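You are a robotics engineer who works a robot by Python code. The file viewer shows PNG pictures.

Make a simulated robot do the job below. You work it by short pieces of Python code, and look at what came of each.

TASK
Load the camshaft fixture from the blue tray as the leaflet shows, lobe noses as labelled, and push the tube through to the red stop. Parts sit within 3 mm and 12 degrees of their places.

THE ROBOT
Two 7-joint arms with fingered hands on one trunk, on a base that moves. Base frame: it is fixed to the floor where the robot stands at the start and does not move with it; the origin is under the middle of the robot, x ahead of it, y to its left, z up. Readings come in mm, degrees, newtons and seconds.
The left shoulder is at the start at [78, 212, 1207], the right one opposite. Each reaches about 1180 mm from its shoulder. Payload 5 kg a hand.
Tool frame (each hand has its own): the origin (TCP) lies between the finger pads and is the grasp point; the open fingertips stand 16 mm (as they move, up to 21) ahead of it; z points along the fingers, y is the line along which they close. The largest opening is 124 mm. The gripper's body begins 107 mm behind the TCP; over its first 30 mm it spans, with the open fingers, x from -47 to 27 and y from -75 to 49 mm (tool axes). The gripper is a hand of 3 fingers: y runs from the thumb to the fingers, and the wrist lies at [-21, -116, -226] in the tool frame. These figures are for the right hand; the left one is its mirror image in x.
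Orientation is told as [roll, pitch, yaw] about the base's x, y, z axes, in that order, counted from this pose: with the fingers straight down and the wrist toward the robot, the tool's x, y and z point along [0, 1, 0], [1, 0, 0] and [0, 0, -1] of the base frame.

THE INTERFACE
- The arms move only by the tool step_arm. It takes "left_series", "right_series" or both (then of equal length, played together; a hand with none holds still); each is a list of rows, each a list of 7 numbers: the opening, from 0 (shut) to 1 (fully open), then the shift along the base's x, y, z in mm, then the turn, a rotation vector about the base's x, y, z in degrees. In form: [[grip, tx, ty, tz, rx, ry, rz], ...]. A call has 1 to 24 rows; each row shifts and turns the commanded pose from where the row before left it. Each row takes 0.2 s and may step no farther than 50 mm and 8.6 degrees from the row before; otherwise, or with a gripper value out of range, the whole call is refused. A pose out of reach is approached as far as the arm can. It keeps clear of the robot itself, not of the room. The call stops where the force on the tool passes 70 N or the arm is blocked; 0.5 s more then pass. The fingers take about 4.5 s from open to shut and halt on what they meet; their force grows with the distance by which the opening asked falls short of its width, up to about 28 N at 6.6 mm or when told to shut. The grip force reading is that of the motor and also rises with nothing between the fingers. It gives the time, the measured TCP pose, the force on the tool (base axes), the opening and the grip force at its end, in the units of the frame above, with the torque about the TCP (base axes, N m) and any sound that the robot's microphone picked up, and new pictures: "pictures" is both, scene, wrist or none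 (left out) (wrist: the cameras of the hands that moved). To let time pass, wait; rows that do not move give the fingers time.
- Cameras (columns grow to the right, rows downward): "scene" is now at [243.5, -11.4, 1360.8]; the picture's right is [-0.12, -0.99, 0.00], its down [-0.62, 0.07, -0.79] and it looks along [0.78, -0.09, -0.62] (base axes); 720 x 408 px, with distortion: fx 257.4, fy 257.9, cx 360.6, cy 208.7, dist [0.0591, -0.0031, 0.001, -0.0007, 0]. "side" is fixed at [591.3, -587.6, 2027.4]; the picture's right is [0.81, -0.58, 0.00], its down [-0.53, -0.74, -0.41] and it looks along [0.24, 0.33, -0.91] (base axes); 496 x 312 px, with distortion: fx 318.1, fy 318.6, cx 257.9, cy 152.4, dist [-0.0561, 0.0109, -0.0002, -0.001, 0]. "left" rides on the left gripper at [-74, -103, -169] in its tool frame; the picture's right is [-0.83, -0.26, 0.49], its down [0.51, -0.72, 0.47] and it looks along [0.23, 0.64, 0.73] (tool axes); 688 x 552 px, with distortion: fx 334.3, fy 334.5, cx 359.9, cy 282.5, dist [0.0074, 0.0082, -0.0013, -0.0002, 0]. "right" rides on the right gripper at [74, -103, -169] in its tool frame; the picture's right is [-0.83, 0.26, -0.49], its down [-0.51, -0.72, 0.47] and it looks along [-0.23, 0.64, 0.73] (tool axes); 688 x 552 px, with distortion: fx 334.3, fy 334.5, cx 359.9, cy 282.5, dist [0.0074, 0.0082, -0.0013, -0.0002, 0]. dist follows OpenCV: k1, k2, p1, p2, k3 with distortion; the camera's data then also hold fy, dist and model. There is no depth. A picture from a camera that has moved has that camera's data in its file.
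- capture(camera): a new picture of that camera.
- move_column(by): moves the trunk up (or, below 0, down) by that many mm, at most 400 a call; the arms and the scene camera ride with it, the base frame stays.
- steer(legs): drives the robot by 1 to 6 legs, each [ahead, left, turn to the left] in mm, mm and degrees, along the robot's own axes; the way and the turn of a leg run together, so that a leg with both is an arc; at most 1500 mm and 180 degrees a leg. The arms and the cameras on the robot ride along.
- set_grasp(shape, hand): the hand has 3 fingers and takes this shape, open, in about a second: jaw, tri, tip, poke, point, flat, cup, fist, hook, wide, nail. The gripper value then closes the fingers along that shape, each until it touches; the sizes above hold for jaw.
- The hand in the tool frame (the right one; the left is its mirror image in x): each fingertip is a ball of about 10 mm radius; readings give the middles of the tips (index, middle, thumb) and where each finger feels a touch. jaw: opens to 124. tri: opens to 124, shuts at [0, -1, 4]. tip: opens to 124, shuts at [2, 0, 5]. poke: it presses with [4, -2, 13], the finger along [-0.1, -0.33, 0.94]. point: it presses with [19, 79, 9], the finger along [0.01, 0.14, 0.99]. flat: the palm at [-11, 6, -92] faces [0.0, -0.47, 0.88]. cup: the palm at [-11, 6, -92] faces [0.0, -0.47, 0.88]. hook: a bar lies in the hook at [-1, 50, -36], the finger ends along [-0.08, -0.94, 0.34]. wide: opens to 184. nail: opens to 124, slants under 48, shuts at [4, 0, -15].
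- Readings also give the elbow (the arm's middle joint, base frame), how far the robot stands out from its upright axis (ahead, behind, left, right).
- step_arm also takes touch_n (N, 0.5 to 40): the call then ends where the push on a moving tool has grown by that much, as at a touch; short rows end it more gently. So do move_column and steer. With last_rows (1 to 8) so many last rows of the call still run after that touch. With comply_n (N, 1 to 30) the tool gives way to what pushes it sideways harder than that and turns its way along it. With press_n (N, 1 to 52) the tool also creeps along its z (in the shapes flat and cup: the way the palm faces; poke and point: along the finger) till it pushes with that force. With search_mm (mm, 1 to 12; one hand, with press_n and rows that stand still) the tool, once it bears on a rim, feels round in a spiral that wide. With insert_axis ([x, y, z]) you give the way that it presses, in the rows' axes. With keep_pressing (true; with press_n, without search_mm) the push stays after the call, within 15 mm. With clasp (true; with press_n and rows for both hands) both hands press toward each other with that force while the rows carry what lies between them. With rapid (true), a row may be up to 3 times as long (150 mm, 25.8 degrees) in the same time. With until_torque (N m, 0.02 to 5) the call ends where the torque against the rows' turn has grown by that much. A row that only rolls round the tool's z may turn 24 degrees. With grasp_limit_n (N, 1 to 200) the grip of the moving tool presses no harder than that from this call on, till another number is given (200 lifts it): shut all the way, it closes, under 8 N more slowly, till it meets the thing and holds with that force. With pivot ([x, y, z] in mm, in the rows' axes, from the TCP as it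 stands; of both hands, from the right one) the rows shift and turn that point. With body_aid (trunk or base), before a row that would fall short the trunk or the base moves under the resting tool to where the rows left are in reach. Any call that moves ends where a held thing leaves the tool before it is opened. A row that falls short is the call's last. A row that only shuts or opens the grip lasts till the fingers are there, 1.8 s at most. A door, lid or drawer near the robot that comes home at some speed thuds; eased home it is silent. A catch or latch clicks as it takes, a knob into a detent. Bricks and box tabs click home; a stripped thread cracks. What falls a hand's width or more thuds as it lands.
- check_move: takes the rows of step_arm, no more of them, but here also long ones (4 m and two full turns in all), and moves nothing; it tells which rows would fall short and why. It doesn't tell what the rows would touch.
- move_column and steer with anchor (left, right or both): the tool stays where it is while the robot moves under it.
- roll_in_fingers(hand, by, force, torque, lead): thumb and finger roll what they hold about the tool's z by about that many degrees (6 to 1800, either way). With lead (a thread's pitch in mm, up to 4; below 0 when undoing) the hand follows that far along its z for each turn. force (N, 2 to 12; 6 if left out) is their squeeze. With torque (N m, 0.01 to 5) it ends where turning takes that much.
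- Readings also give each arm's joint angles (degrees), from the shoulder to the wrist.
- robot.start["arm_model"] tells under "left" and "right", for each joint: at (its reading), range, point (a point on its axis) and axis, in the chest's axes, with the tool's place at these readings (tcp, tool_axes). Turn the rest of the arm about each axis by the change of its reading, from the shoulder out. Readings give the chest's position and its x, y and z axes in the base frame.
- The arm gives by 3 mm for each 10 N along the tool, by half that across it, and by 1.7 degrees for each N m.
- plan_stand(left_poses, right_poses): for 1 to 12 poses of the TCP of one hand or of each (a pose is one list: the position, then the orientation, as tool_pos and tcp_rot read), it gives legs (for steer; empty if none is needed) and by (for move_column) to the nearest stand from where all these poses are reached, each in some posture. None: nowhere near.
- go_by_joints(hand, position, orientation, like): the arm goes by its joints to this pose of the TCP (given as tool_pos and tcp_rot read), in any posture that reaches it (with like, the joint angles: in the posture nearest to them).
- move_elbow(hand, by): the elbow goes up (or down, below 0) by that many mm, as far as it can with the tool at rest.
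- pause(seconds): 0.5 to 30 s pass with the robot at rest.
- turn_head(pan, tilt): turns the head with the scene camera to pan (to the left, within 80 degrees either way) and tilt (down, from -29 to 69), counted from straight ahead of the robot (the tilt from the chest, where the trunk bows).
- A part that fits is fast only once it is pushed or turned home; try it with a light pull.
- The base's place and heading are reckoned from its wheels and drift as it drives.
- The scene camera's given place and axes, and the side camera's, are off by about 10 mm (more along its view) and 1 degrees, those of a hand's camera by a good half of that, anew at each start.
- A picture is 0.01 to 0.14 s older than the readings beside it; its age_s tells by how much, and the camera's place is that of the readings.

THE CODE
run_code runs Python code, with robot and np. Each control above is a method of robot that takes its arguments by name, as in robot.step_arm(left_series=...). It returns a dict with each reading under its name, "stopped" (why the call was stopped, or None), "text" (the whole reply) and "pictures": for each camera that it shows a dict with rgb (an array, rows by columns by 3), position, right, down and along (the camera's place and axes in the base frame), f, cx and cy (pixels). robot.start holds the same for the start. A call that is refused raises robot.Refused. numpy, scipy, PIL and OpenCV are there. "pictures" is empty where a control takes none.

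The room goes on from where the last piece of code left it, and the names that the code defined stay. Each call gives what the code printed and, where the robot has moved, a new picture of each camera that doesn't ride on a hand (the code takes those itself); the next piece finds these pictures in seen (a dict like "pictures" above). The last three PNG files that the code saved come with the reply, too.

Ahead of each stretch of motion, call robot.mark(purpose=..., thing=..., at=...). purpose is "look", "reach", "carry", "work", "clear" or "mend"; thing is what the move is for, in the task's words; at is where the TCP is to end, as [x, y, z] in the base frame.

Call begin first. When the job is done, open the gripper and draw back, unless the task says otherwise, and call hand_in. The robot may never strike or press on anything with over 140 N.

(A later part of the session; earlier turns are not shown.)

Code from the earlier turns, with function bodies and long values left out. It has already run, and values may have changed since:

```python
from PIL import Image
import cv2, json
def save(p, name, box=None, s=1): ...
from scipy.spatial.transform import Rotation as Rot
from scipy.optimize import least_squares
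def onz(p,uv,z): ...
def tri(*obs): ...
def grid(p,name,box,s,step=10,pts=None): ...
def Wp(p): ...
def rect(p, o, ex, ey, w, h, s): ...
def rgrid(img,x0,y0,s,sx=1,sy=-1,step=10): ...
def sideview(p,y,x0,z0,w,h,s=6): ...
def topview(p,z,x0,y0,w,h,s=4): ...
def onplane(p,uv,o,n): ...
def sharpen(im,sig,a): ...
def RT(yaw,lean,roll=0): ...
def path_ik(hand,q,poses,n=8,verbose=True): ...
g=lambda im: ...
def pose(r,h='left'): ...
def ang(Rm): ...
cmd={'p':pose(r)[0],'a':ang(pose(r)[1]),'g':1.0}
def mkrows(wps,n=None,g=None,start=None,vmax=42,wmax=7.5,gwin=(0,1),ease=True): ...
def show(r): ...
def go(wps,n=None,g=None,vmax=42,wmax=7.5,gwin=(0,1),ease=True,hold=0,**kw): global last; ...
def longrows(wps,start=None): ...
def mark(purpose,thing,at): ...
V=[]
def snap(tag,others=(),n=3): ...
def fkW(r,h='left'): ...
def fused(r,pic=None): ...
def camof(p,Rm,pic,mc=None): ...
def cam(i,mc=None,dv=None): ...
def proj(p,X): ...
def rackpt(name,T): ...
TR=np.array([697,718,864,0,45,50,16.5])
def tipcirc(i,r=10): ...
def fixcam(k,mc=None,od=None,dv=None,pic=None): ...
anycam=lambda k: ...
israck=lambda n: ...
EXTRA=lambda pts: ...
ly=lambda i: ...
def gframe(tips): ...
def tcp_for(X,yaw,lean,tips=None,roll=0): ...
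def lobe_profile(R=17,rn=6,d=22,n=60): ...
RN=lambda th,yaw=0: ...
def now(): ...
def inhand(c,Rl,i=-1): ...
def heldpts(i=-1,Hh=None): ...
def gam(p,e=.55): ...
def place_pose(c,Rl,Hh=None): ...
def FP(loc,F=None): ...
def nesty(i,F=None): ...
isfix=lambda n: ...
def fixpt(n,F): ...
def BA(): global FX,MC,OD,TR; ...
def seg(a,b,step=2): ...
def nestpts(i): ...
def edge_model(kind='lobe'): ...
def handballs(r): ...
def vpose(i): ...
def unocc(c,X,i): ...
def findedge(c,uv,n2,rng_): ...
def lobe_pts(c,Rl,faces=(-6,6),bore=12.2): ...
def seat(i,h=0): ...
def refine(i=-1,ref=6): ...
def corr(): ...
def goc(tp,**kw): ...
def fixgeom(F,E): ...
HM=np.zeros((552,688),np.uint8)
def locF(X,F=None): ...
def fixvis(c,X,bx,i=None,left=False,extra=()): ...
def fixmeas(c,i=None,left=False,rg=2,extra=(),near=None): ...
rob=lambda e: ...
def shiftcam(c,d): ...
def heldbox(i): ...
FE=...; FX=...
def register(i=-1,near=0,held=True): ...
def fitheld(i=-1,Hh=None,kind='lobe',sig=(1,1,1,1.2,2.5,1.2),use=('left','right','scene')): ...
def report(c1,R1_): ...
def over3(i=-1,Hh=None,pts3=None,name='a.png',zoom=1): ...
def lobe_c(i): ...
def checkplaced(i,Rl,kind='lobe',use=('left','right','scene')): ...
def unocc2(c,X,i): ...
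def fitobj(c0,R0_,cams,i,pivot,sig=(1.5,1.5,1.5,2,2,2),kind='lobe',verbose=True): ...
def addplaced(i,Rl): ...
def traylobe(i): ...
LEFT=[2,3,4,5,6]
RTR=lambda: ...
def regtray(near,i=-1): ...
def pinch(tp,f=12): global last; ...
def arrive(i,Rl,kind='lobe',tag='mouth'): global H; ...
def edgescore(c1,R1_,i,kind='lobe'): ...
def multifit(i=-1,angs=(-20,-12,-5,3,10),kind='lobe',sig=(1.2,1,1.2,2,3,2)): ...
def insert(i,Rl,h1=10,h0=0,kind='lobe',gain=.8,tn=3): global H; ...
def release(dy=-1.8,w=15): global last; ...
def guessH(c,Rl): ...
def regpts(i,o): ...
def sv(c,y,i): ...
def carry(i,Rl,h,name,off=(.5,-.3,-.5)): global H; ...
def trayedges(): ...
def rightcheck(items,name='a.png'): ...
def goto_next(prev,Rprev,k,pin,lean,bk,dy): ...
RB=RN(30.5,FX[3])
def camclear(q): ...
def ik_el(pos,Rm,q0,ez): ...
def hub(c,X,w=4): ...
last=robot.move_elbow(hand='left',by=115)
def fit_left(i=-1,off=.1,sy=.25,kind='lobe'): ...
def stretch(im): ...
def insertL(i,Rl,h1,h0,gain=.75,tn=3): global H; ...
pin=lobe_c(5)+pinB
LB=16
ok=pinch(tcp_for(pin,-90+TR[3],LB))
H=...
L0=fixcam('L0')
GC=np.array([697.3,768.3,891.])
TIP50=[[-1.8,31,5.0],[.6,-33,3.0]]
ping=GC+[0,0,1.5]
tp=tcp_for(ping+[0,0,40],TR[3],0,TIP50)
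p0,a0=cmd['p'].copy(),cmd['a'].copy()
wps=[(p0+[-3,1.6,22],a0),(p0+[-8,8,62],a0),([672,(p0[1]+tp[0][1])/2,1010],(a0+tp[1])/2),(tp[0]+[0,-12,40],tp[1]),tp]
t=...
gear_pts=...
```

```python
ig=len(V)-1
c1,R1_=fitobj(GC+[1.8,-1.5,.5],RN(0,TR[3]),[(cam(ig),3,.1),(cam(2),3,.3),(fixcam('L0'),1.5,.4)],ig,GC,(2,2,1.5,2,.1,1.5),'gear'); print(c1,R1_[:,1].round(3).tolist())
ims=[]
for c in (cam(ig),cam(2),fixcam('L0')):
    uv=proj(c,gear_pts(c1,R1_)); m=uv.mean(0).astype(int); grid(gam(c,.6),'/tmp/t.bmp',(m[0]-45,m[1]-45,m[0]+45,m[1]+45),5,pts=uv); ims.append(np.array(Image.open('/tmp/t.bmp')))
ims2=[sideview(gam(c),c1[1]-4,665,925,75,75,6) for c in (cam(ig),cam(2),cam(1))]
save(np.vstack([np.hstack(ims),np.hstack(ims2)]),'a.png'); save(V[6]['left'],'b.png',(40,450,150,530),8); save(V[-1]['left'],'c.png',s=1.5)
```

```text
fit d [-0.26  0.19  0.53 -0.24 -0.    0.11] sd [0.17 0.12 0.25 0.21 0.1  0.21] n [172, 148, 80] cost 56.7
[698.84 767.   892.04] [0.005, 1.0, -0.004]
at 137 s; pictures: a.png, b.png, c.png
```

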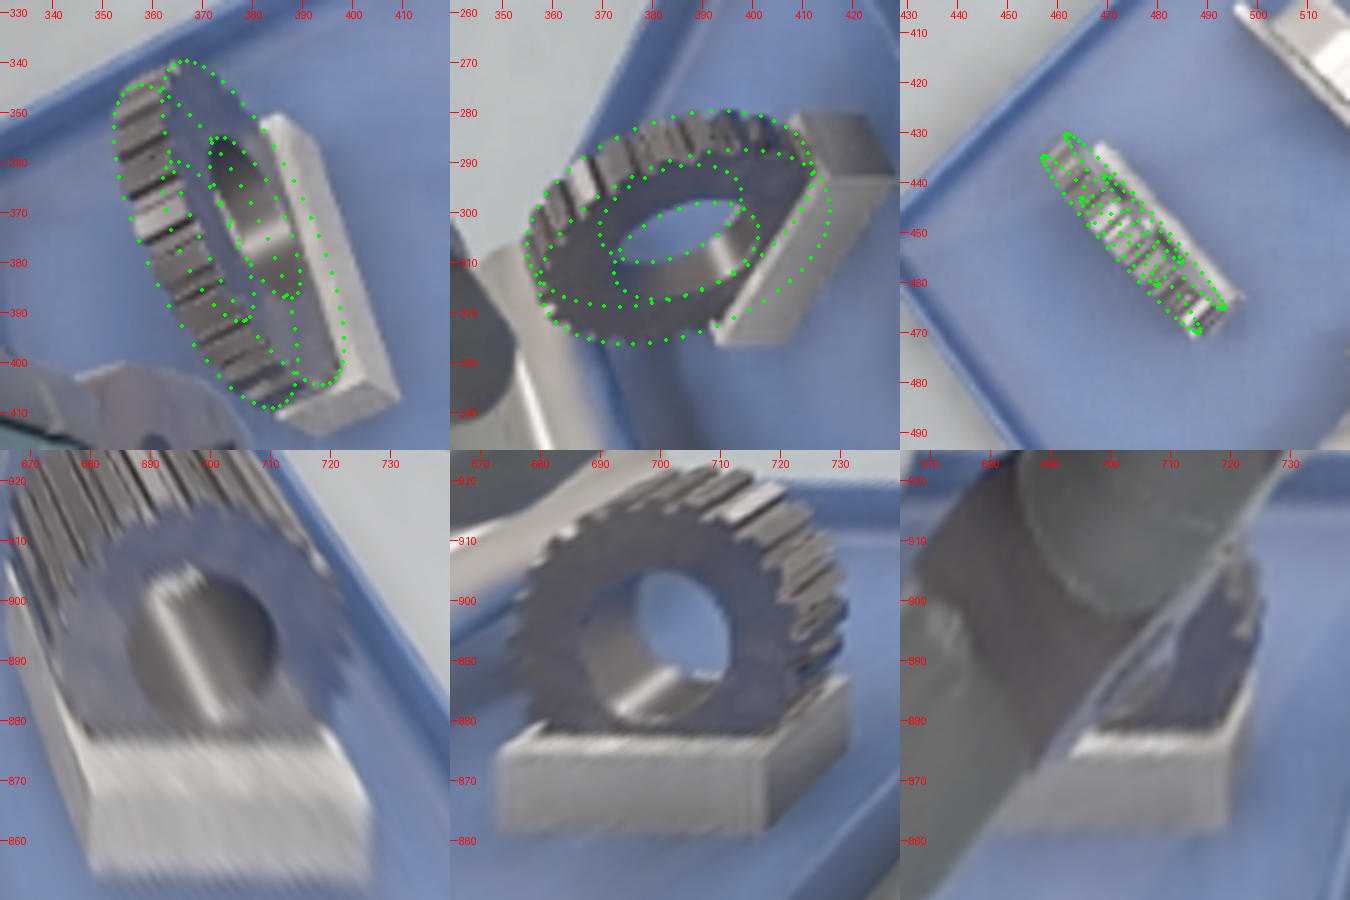

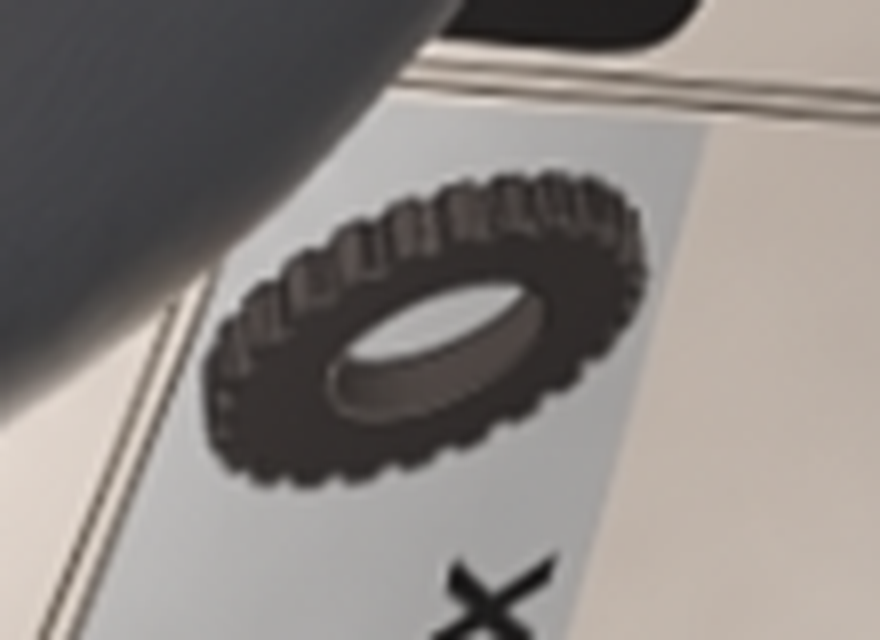

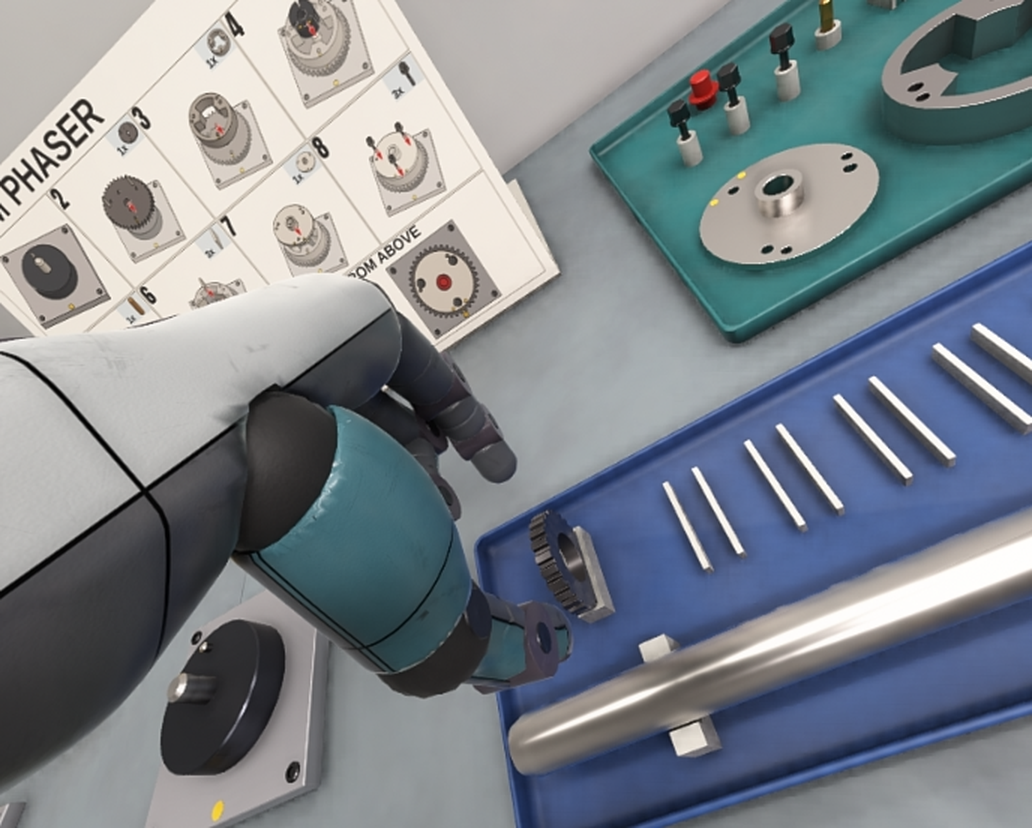

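```python
GC=c1.copy(); TIP50=[[-1.2,30.5,5.0],[.2,-33,2.8]]
ok=pinch(tcp_for(GC+[0,0,2.5],TR[3],0,TIP50),f=10)
def heldpts(i=-1,Hh=None):
    Hh=Hh or H; p,Rm=vpose(i%len(V)); return (gear_pts if KIND=='gear' else lobe_pts)(p+Rm@Hh[0],Rm@Hh[1])
KIND='gear'; RG=RN(0,FX[3])
if ok:
    dv=V[-1]['dv']; p,Rm=fused(last); p=p+dv[:3]; H=(Rm.T@(GC-p),Rm.T@RN(0,TR[3]))
    tt=np.array([(np.array(t)-H[0])@H[1] for t in last['left_touch'] if t]); print(tt, [(np.array(t)-H[0])@H[1] for t in last['left_fingertips']])
    if np.all(np.abs(tt[:,1])<3.2) and abs(tt[0,0]-tt[1,0])>44 and carry('g',RG,27,'gear',(0,0,-.5)):
        snap('mouthg',['scene','right'],8); register(near=nesty('g')); H=fitheld(kind='gear',sig=(1.2,1.2,1.2,3,.3,1.5)); print(nesty('g')); over3(pts3=np.vstack([heldpts(),nestpts('g')]),zoom=1.4)
```

```text
t 139.5 stop None | p [701.8  769.08 897.5 ] a [ 0.9  -2.1   0.13] | cmd [700.84 768.19 897.57] [ 1.24 -2.23 -0.05] | F [-0.51  0.37  0.7 ] T [ 0.01 -0.    0.  ] open 61.4 gf 0.0
   tips [[-0.3, 39.5, 5.2], [12.9, -3.9, -56.7], [-0.1, -41.1, 2.3]] q [119.9, 84.7, -101.8, 75.4, 101.3, -40.5, -13.2] elbow [ 153.  678. 1198.] chest z 1219.3
    left joints allow a turn about the tool's z of : [80.0, -180.0]
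t 141.2 stop None | p [701.54 769.27 897.9 ] a [ 1.   -2.1   0.04] | cmd [700.84 768.19 897.57] [ 1.24 -2.23 -0.05] | F [-0.77  0.56  0.6 ] T [0.02 0.02 0.02] open 44.3 gf 9.4
   tips [[-1.2, 30.0, 4.7], [12.5, -4.2, -64.4], [0.3, -35.3, 3.6]] q [120.0, 84.8, -101.7, 75.5, 101.3, -40.5, -13.1] elbow [ 153.  678. 1198.] chest z 1219.3
    left_mean force : [-0.29, -0.12, 0.19]
    left_touch : [[-0.6, 22.7, 6.1], None, [-0.1, -27.4, 4.4]]
    right_mean force : [-0.07, 0.06, -0.02]
    left joints allow a turn about the tool's z of : [80.0, -180.0]
[[ 25.12   0.77   1.88]
 [-25.01   0.11   1.68]] [array([32.37,  0.34,  3.56]), array([-4.74, 13.19, 71.31]), array([-32.94,   0.33,   2.18])]
every row is in reach (array([ 678.43, -104.72,  939.36]), array([ 0.87, -2.18,  0.03]))
t 147.7 stop None | p [ 678.25 -105.07  937.4 ] a [ 0.6  -2.1   0.12] | cmd [ 678.43 -104.72  939.36] [ 0.87 -2.18  0.03] | F [-0.17  0.79 -1.1 ] T [ 0.04 -0.01  0.02] open 44.0 gf 9.8
   tips [[-1.2, 30.0, 4.7], [12.8, -2.7, -70.5], [0.3, -35.3, 3.6]] q [125.3, 21.4, -101.9, 114.1, 51.4, -83.1, 99.0] elbow [ 533.  352. 1243.] chest z 1216.6
    left_touch : [[-0.6, 23.6, 6.2], None, [0.0, -27.5, 5.3]]
    left joints allow a turn about the tool's z of : [250.0, -90.0]
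view 31 mouthg
  reg left [ 0.64  1.1  -0.44  0.08 -0.05  0.05] 482
  reg right [-0.09  0.06 -0.07  0.02 -0.02 -0.  ] 558
  reg scene [-0.01  0.14 -0.12  0.02  0.03  0.03] 743
  fit d [ 0.53 -0.92  1.24  2.04 -0.   -0.6 ] sd [0.41 0.28 0.59 0.21 0.3  0.24] n [153, 116, 0] cost 38.0
  in fixture frame: centre [  0.96 -62.76  26.38] yaw -0.89 roll 2.21 nose 0.0
-62.358177660471554
at 148 s; pictures: scene, side, a.png
```

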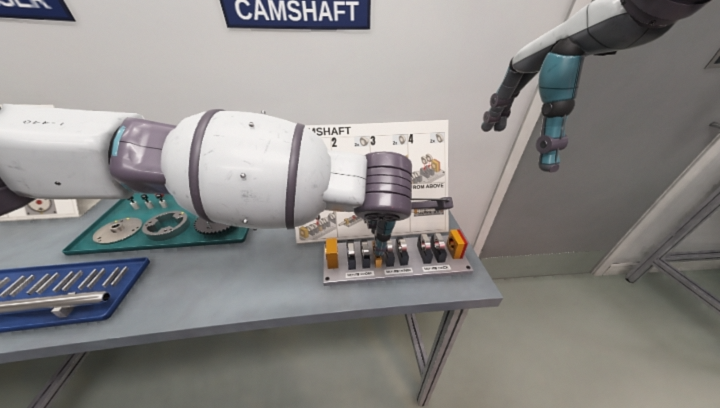

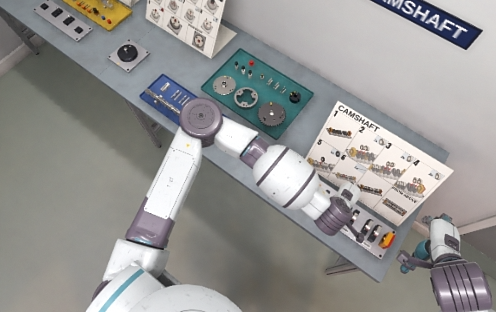

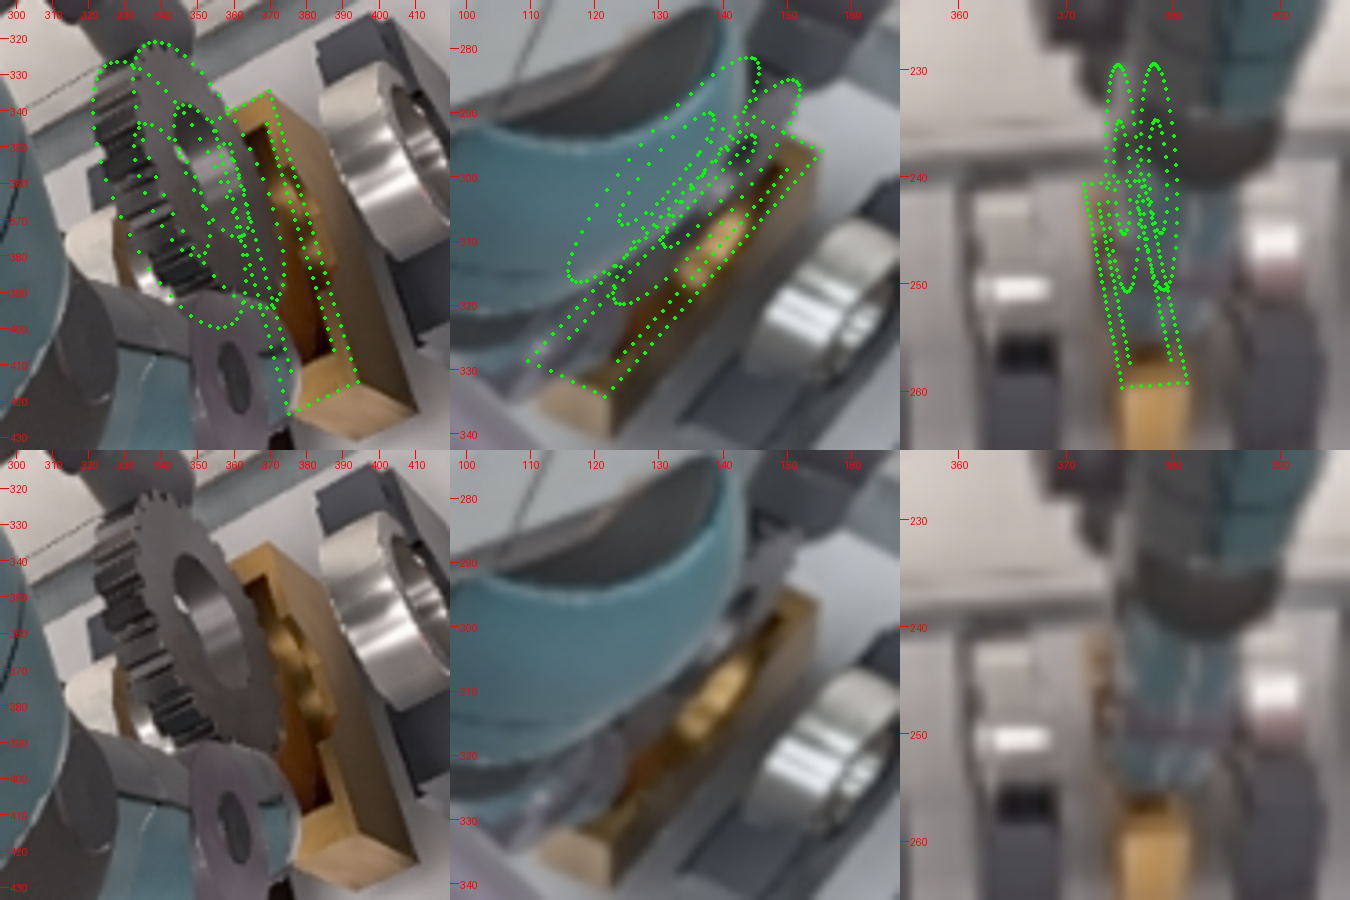

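```python
for GR in (23.5,24.4,24.9):
    c1,R1_=fitobj(GC,RN(0,TR[3]),[(cam(ig),2,.05)],ig,GC,(1,1,.3,3,.1,2),'gear',verbose=False); print(GR,'tray',c1-GC,'yaw',np.degrees(-R1_[0,1]).round(2),'roll',np.degrees(R1_[2,1]).round(2))
    fitheld(kind='gear',sig=(1,1,.5,3,.3,1.5),use=('left',))
GR=24.4
p,Rm=vpose(len(V)-1); cg=p+Rm@H[0]; Rg_=Rm@H[1]; print([(np.array(t)-H[0])@H[1] for t in last['left_touch'] if t])
ims=[]
for c,cg_,Rq in ((V[-1]['cams']['left'],cg,Rg_),(cam(ig),GC,RN(0,TR[3]))):
    im=rect(gam(c),cg_+Rq@[-32,-4,32],Rq[:,0],-Rq[:,2],64,64,10)
    for r_ in(12.2,25):
        for a in np.linspace(0,6.28,60): cv2.circle(im,(int(320+10*r_*np.cos(a)),int(320+10*r_*np.sin(a))),1,(0,255,0),-1)
    ims.append(im)
save(np.hstack(ims),'a.png')
c=V[-1]['cams']['left']; Rf=Rot.from_euler('z',FX[3],degrees=True).as_matrix()
save(rgrid(rect(gam(c),FP([-36,nesty('g')+14,FX[12]]),Rf[:,0],-Rf[:,1],72,28,18),-36,14,18,1,-1,2),'b.png')
```

```text
23.5 tray [-0.25 -0.11 -0.02] yaw -0.61 roll -0.86
  fit d [-0.03  0.09  0.11 -0.71  0.   -0.68] sd [0.32 0.23 0.43 0.23 0.3  0.27] n [157] cost 32.8
  in fixture frame: centre [  0.92 -62.7   26.51] yaw -1.56 roll 1.5 nose 0.0
24.4 tray [-0.08 -0.06  0.04] yaw -0.18 roll -0.18
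  fit d [-0.09 -0.02  0.06 -0.08 -0.    0.16] sd [0.33 0.23 0.42 0.22 0.3  0.26] n [157] cost 30.5
  in fixture frame: centre [  0.88 -62.77  26.44] yaw -0.73 roll 2.13 nose 0.0
24.9 tray [ 0.03 -0.03 -0.05] yaw -0.11 roll 0.26
  fit d [-0.22 -0.02 -0.14  0.18  0.    0.41] sd [0.34 0.23 0.42 0.21 0.3  0.26] n [150] cost 28.7
  in fixture frame: centre [  0.75 -62.77  26.24] yaw -0.48 roll 2.39 nose -0.0
[array([25.47,  1.89,  0.53]), array([-25.62,   0.74,  -0.5 ])]
at 148 s; pictures: a.png, b.png
```

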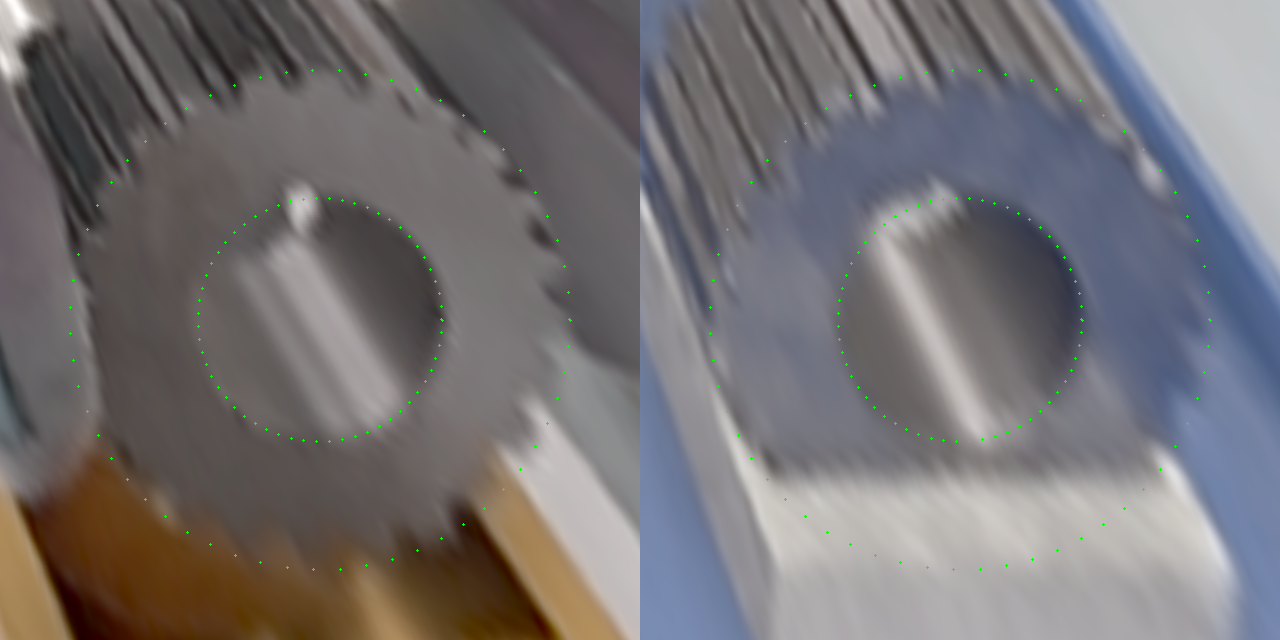

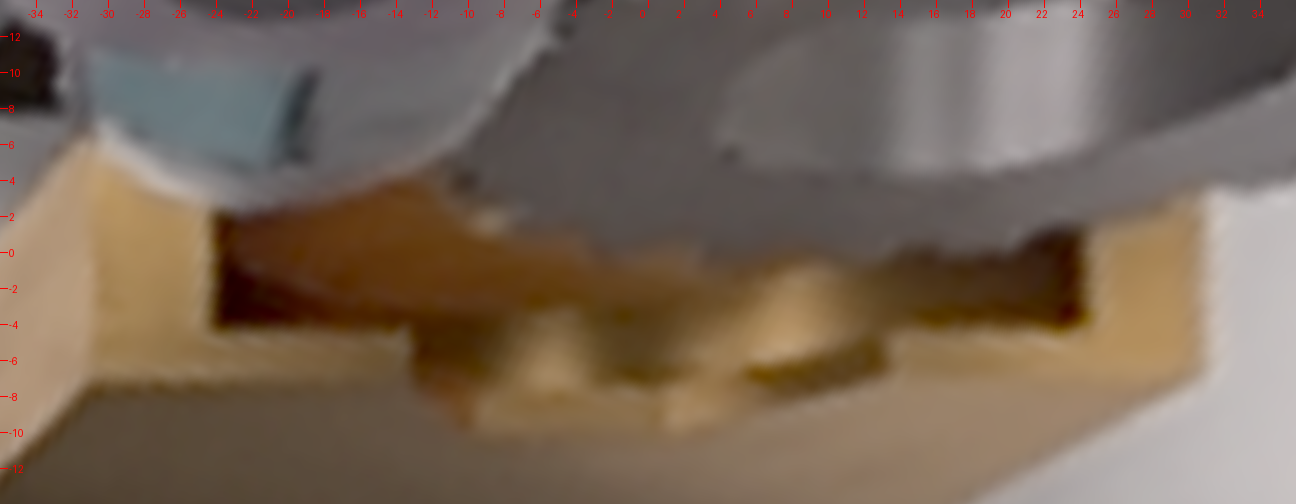

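```python
p,Rm=vpose(len(V)-1); rayd=(p+Rm@H[0])-V[-1]['cams']['left']['position']; rayd/=np.linalg.norm(rayd)
H=(H[0]+Rm.T@rayd*.9,H[1]); report(p+Rm@H[0],Rm@H[1])
Rn=Rm@H[1]; Rl2=Rot.from_rotvec(Rot.from_matrix(RG@Rn.T).as_rotvec()*.9).as_matrix()@Rn
dp,da=corr(); w=[place_pose(seat('g',h),Rl2) for h in(20,3)]
go([(p_+dp,a_+da) for p_,a_ in w],vmax=2.4,wmax=1.0,touch_n=2.5,hold=2)
snap('ing',['scene','right'],6); register(near=nesty('g')); H=fitheld(kind='gear',sig=(.7,.7,.5,3,.3,1.5),use=('left',)); over3(pts3=np.vstack([heldpts(),nestpts('g')]),zoom=1.4)
```

```text
in fixture frame: centre [  1.41 -62.42  25.68] yaw -0.89 roll 2.21 nose 0.0
t 150.4 stop None | p [ 678.06 -105.01  915.9 ] a [ 1.43 -2.05 -1.85] | cmd [ 677.01 -104.4   916.64] [ 1.67 -2.16 -1.93] | F [-0.29  0.41 -1.  ] T [0.   0.01 0.02] open 41.7 gf 10.2
   tips [[-1.2, 30.0, 4.7], [12.8, -2.7, -70.5], [0.1, -34.1, 4.0]] q [122.8, 22.1, -102.2, 114.3, 48.8, -82.0, 101.1] elbow [ 532.  355. 1225.] chest z 1216.6
    left_mean force : [-0.02, 0.33, -0.63]
    left_touch : [[-0.1, 23.4, 6.6], None, [-0.6, -27.0, 4.7]]
    right_mean force : [-0.16, -0.29, 0.36]
    left joints allow a turn about the tool's z of : [250.0, -80.0]
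view 32 ing
  reg left [ 0.84  0.61 -0.26  0.07 -0.1   0.11] 440
  reg right [-0.09 -0.12 -0.15  0.01 -0.01 -0.02] 551
  reg scene [-0.02  0.07 -0.11  0.01  0.04  0.02] 706
  fit d [-0.26 -0.05 -0.    1.24  0.    0.03] sd [0.33 0.21 0.41 0.3  0.3  0.31] n [116] cost 18.2
  in fixture frame: centre [  0.57 -62.77   4.07] yaw 0.11 roll 1.43 nose -0.1
at 150 s; pictures: scene, side, a.png
```

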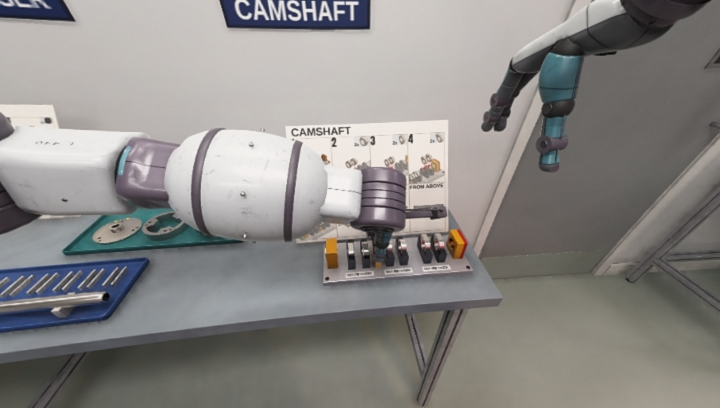

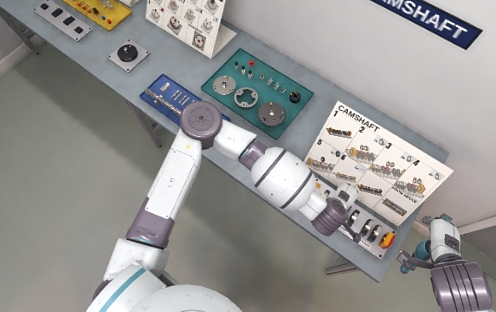

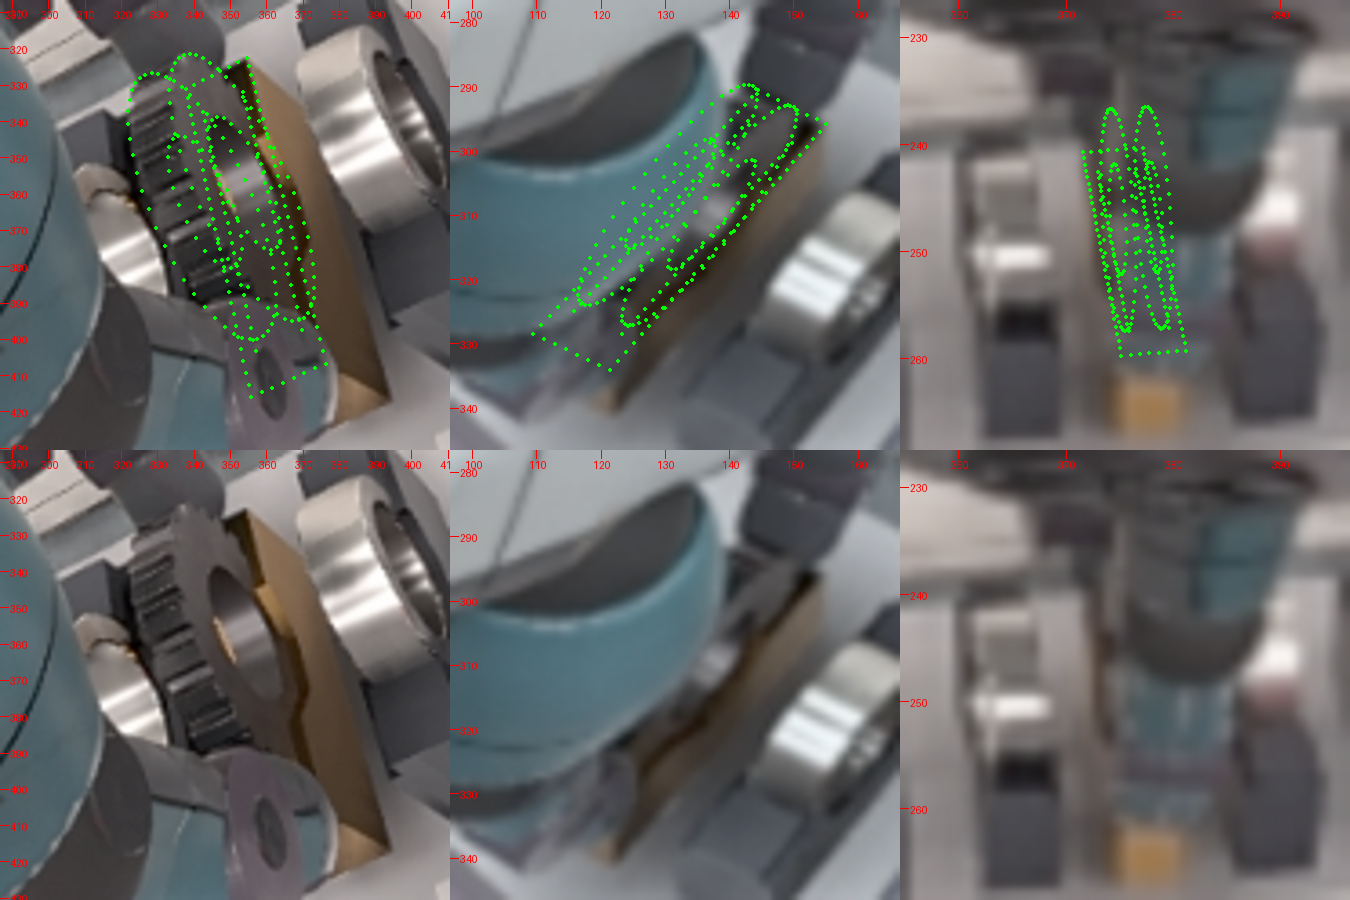

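```python
def cyl_sil(c,A,d,ss,r):
    Pp=A+np.outer(ss,d); w=c['position']-Pp; w-=np.outer(w@d,d); L_=np.linalg.norm(w,axis=1)[:,None]; w/=L_; n=np.cross(d,w); k=r/L_
    return np.vstack([Pp+r*(k*w+s_*np.sqrt(1-k*k)*n) for s_ in(1,-1)])
def fitcyl(cams,A0,d0,ss,r=11.8,sig=(3,3,1,1,.5),rgs=(5,4,3,2,1.5)):
    x=np.zeros(5)
    def g_(x): d=d0+np.radians([x[2],0,x[3]]); return A0+[x[0],0,x[1]],d/np.linalg.norm(d),r+x[4]
    for rg in rgs:
        A,d,r1=g_(x); dat=[]
        for c,i,left in cams:
            X=cyl_sil(c,A,d,ss,r1); uv=proj(c,X); h,w_=c['rgb'].shape[:2]; vis=(uv[:,0]>6)&(uv[:,0]<w_-7)&(uv[:,1]>6)&(uv[:,1]<h-7)&((X-c['position'])@c['along']>30)
            if i is not None: vis&=unocc(c,X,i)
            if left: vis[vis]&=HM[uv[vis,1].astype(int),uv[vis,0].astype(int)]==0
            if not vis.any(): dat.append(None); continue
            uv=uv[vis]; t2=proj(c,X[vis]+.1*d)-uv; n2=np.c_[-t2[:,1],t2[:,0]]/np.linalg.norm(t2,axis=1)[:,None]; off,w=findedge(c,uv,n2,rg if left else max(1.25,rg/2)); dat.append((vis,uv+off[:,None]*n2,n2,np.sqrt(w)))
        def f(x):
            A,d,r1=g_(x); return np.concatenate([x/sig]+[D_[3]*rob(((proj(c,cyl_sil(c,A,d,ss,r1)[D_[0]])-D_[1])*D_[2]).sum(1)/.7) for (c,_,_),D_ in zip(cams,dat) if D_])
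        s=least_squares(f,x); x=s.x
    print('cyl',x,'sd',np.sqrt(np.diag(np.linalg.inv(s.jac.T@s.jac))),[int((D_[3]>0).sum()) if D_ else 0 for D_ in dat],round(s.cost,1)); return g_(x)
cams=[(cam(i),i,True) for i in(1,2,14,18,22,26,30)]+[(fixcam('L0'),None,True)]
TA,TD,TRAD=fitcyl(cams,np.array([634,633,897.]),np.array([-.007,-1,0]),np.arange(-160,160,5.),sig=(5,8,1,1,1),rgs=(8,6,4,3,2,1.5)); print(TA,TD.round(4).tolist(),TRAD)
ims=[topview(cam(i),TA[2],665,y0,75,60,6) for i,y0 in((22,505),(26,505),(1,505),(30,840))]+[topview(fixcam('L0'),TA[2],665,840,75,60,6),topview(fixcam('R0'),TA[2],665,505,75,60,6)]
save(np.vstack([np.hstack(ims[:3]),np.hstack(ims[3:])]),'a.png')
grid(cam(30),'b.png',(320,330,688,552),3.5,20,pts=proj(cam(30),cyl_sil(cam(30),TA,TD,np.arange(-180,180,5.),TRAD)))
grid(cam(26),'c.png',(400,230,650,552),3,20,pts=proj(cam(26),cyl_sil(cam(26),TA,TD,np.arange(-60,181,5.),TRAD)))
```

```text
cyl [ 2.17  1.61 -0.47  1.25 -0.92] sd [0.05 0.07 0.03 0.05 0.04] [42, 20, 55, 62, 42, 32, 21, 51] 94.2
[636.17 633.   898.61] [-0.0153, -0.9996, 0.0218] 10.880536405704843
at 150 s; pictures: a.png, b.png, c.png
```

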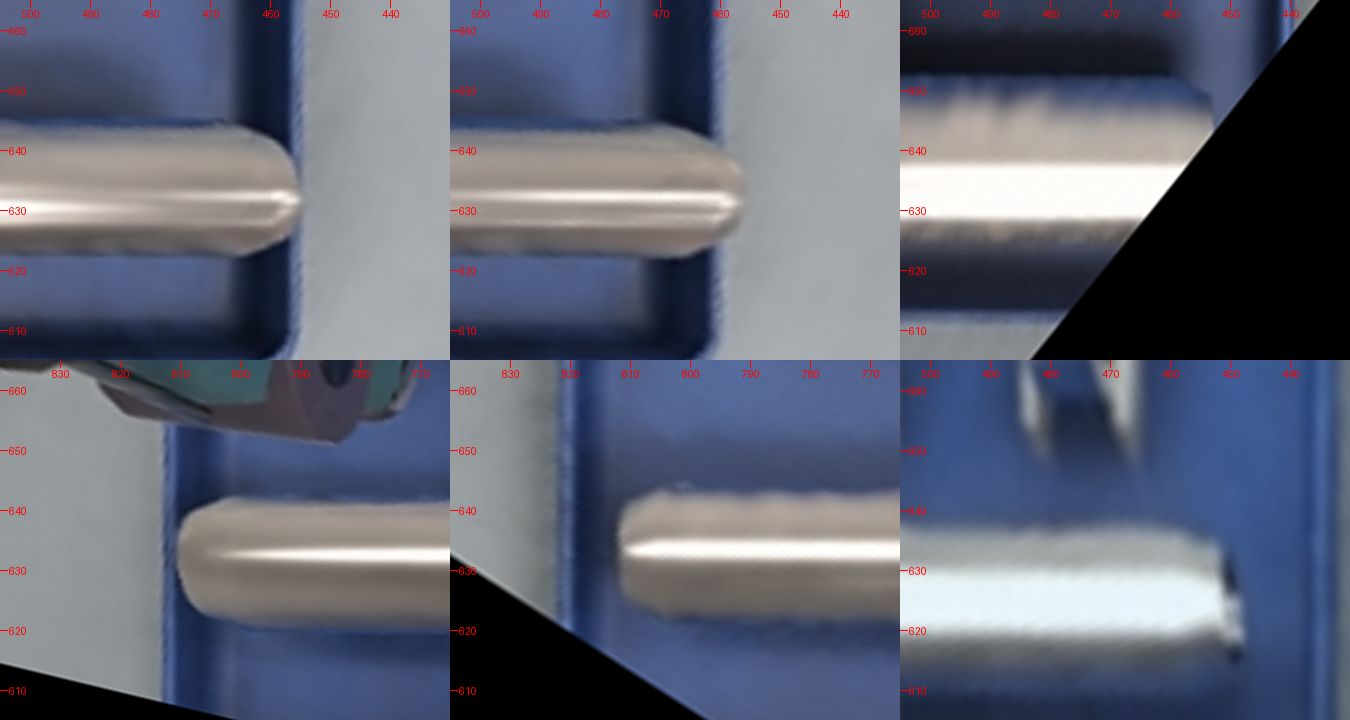

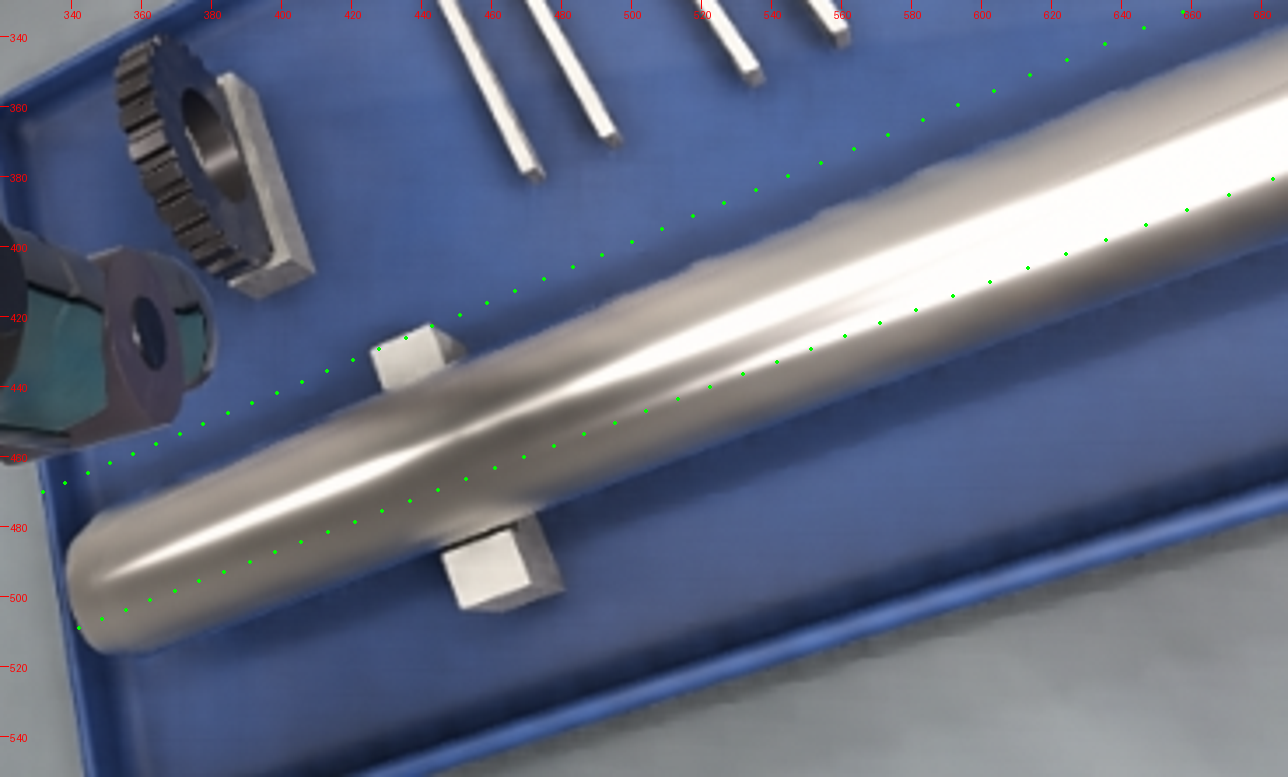

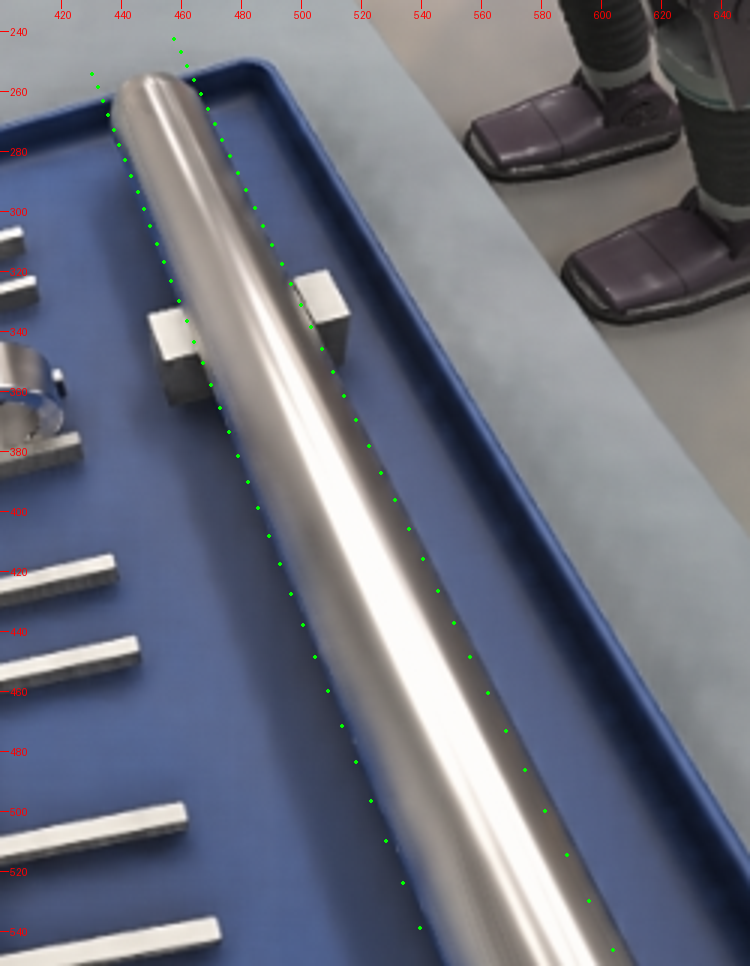

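```python
TA,TD,TRAD=fitcyl(cams,np.array([631.5,633,891.]),np.array([-.007,-1,0]),np.arange(-160,160,5.),sig=(3,3,.03,.03,1),rgs=(4,3,2,1.5)); print(TA,TD.round(4).tolist(),TRAD)
ims=[topview(gam(cam(i),.7),TA[2],660,y0,75,60,6) for i,y0 in((22,505),(1,505),(30,840))]+[topview(fixcam('L0'),TA[2],660,840,75,60,6),topview(fixcam('R0'),TA[2],660,505,75,60,6),topview(V[30]['cams']['scene'],TA[2],660,505,75,60,6)]
save(np.vstack([np.hstack(ims[:3]),np.hstack(ims[3:])]),'a.png')
grid(gam(cam(30),.7),'b.png',(320,330,688,552),3.5,20,pts=proj(cam(30),cyl_sil(cam(30),TA,TD,np.arange(-180,180,5.),TRAD)))
grid(gam(cam(26),.7),'c.png',(400,230,650,552),3,20,pts=proj(cam(26),cyl_sil(cam(26),TA,TD,np.arange(-60,181,5.),TRAD)))
print(tri((cam(30),(425.3,429.5)),(fixcam('L0'),(518.3,473.5))),tri((cam(30),(470.8,498)),(fixcam('L0'),(559.3,501.3))))
print(tri((cam(26),(508.8,319.5)),(fixcam('R0'),(68.7,230.8))))
```

```text
cyl [ 0.46 -4.7  -0.01 -0.03  0.08] sd [0.03 0.04 0.02 0.02 0.02] [64, 44, 91, 74, 41, 58, 64, 90] 77.9
[631.96 633.   886.3 ] [-0.0072, -1.0, -0.0005] 11.87929559206308
(array([652.8 , 748.25, 885.48]), [array([ 0.1, -0.3]), array([0.1, 0.2])]) (array([611.92, 736.12, 889.81]), [array([-0.1, -0.9]), array([0.3, 0.5])])
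(array([611.94, 516.57, 887.54]), [array([-1.8, -0.9]), array([-1. ,  0.4])])
at 150 s; pictures: a.png, b.png, c.png
```

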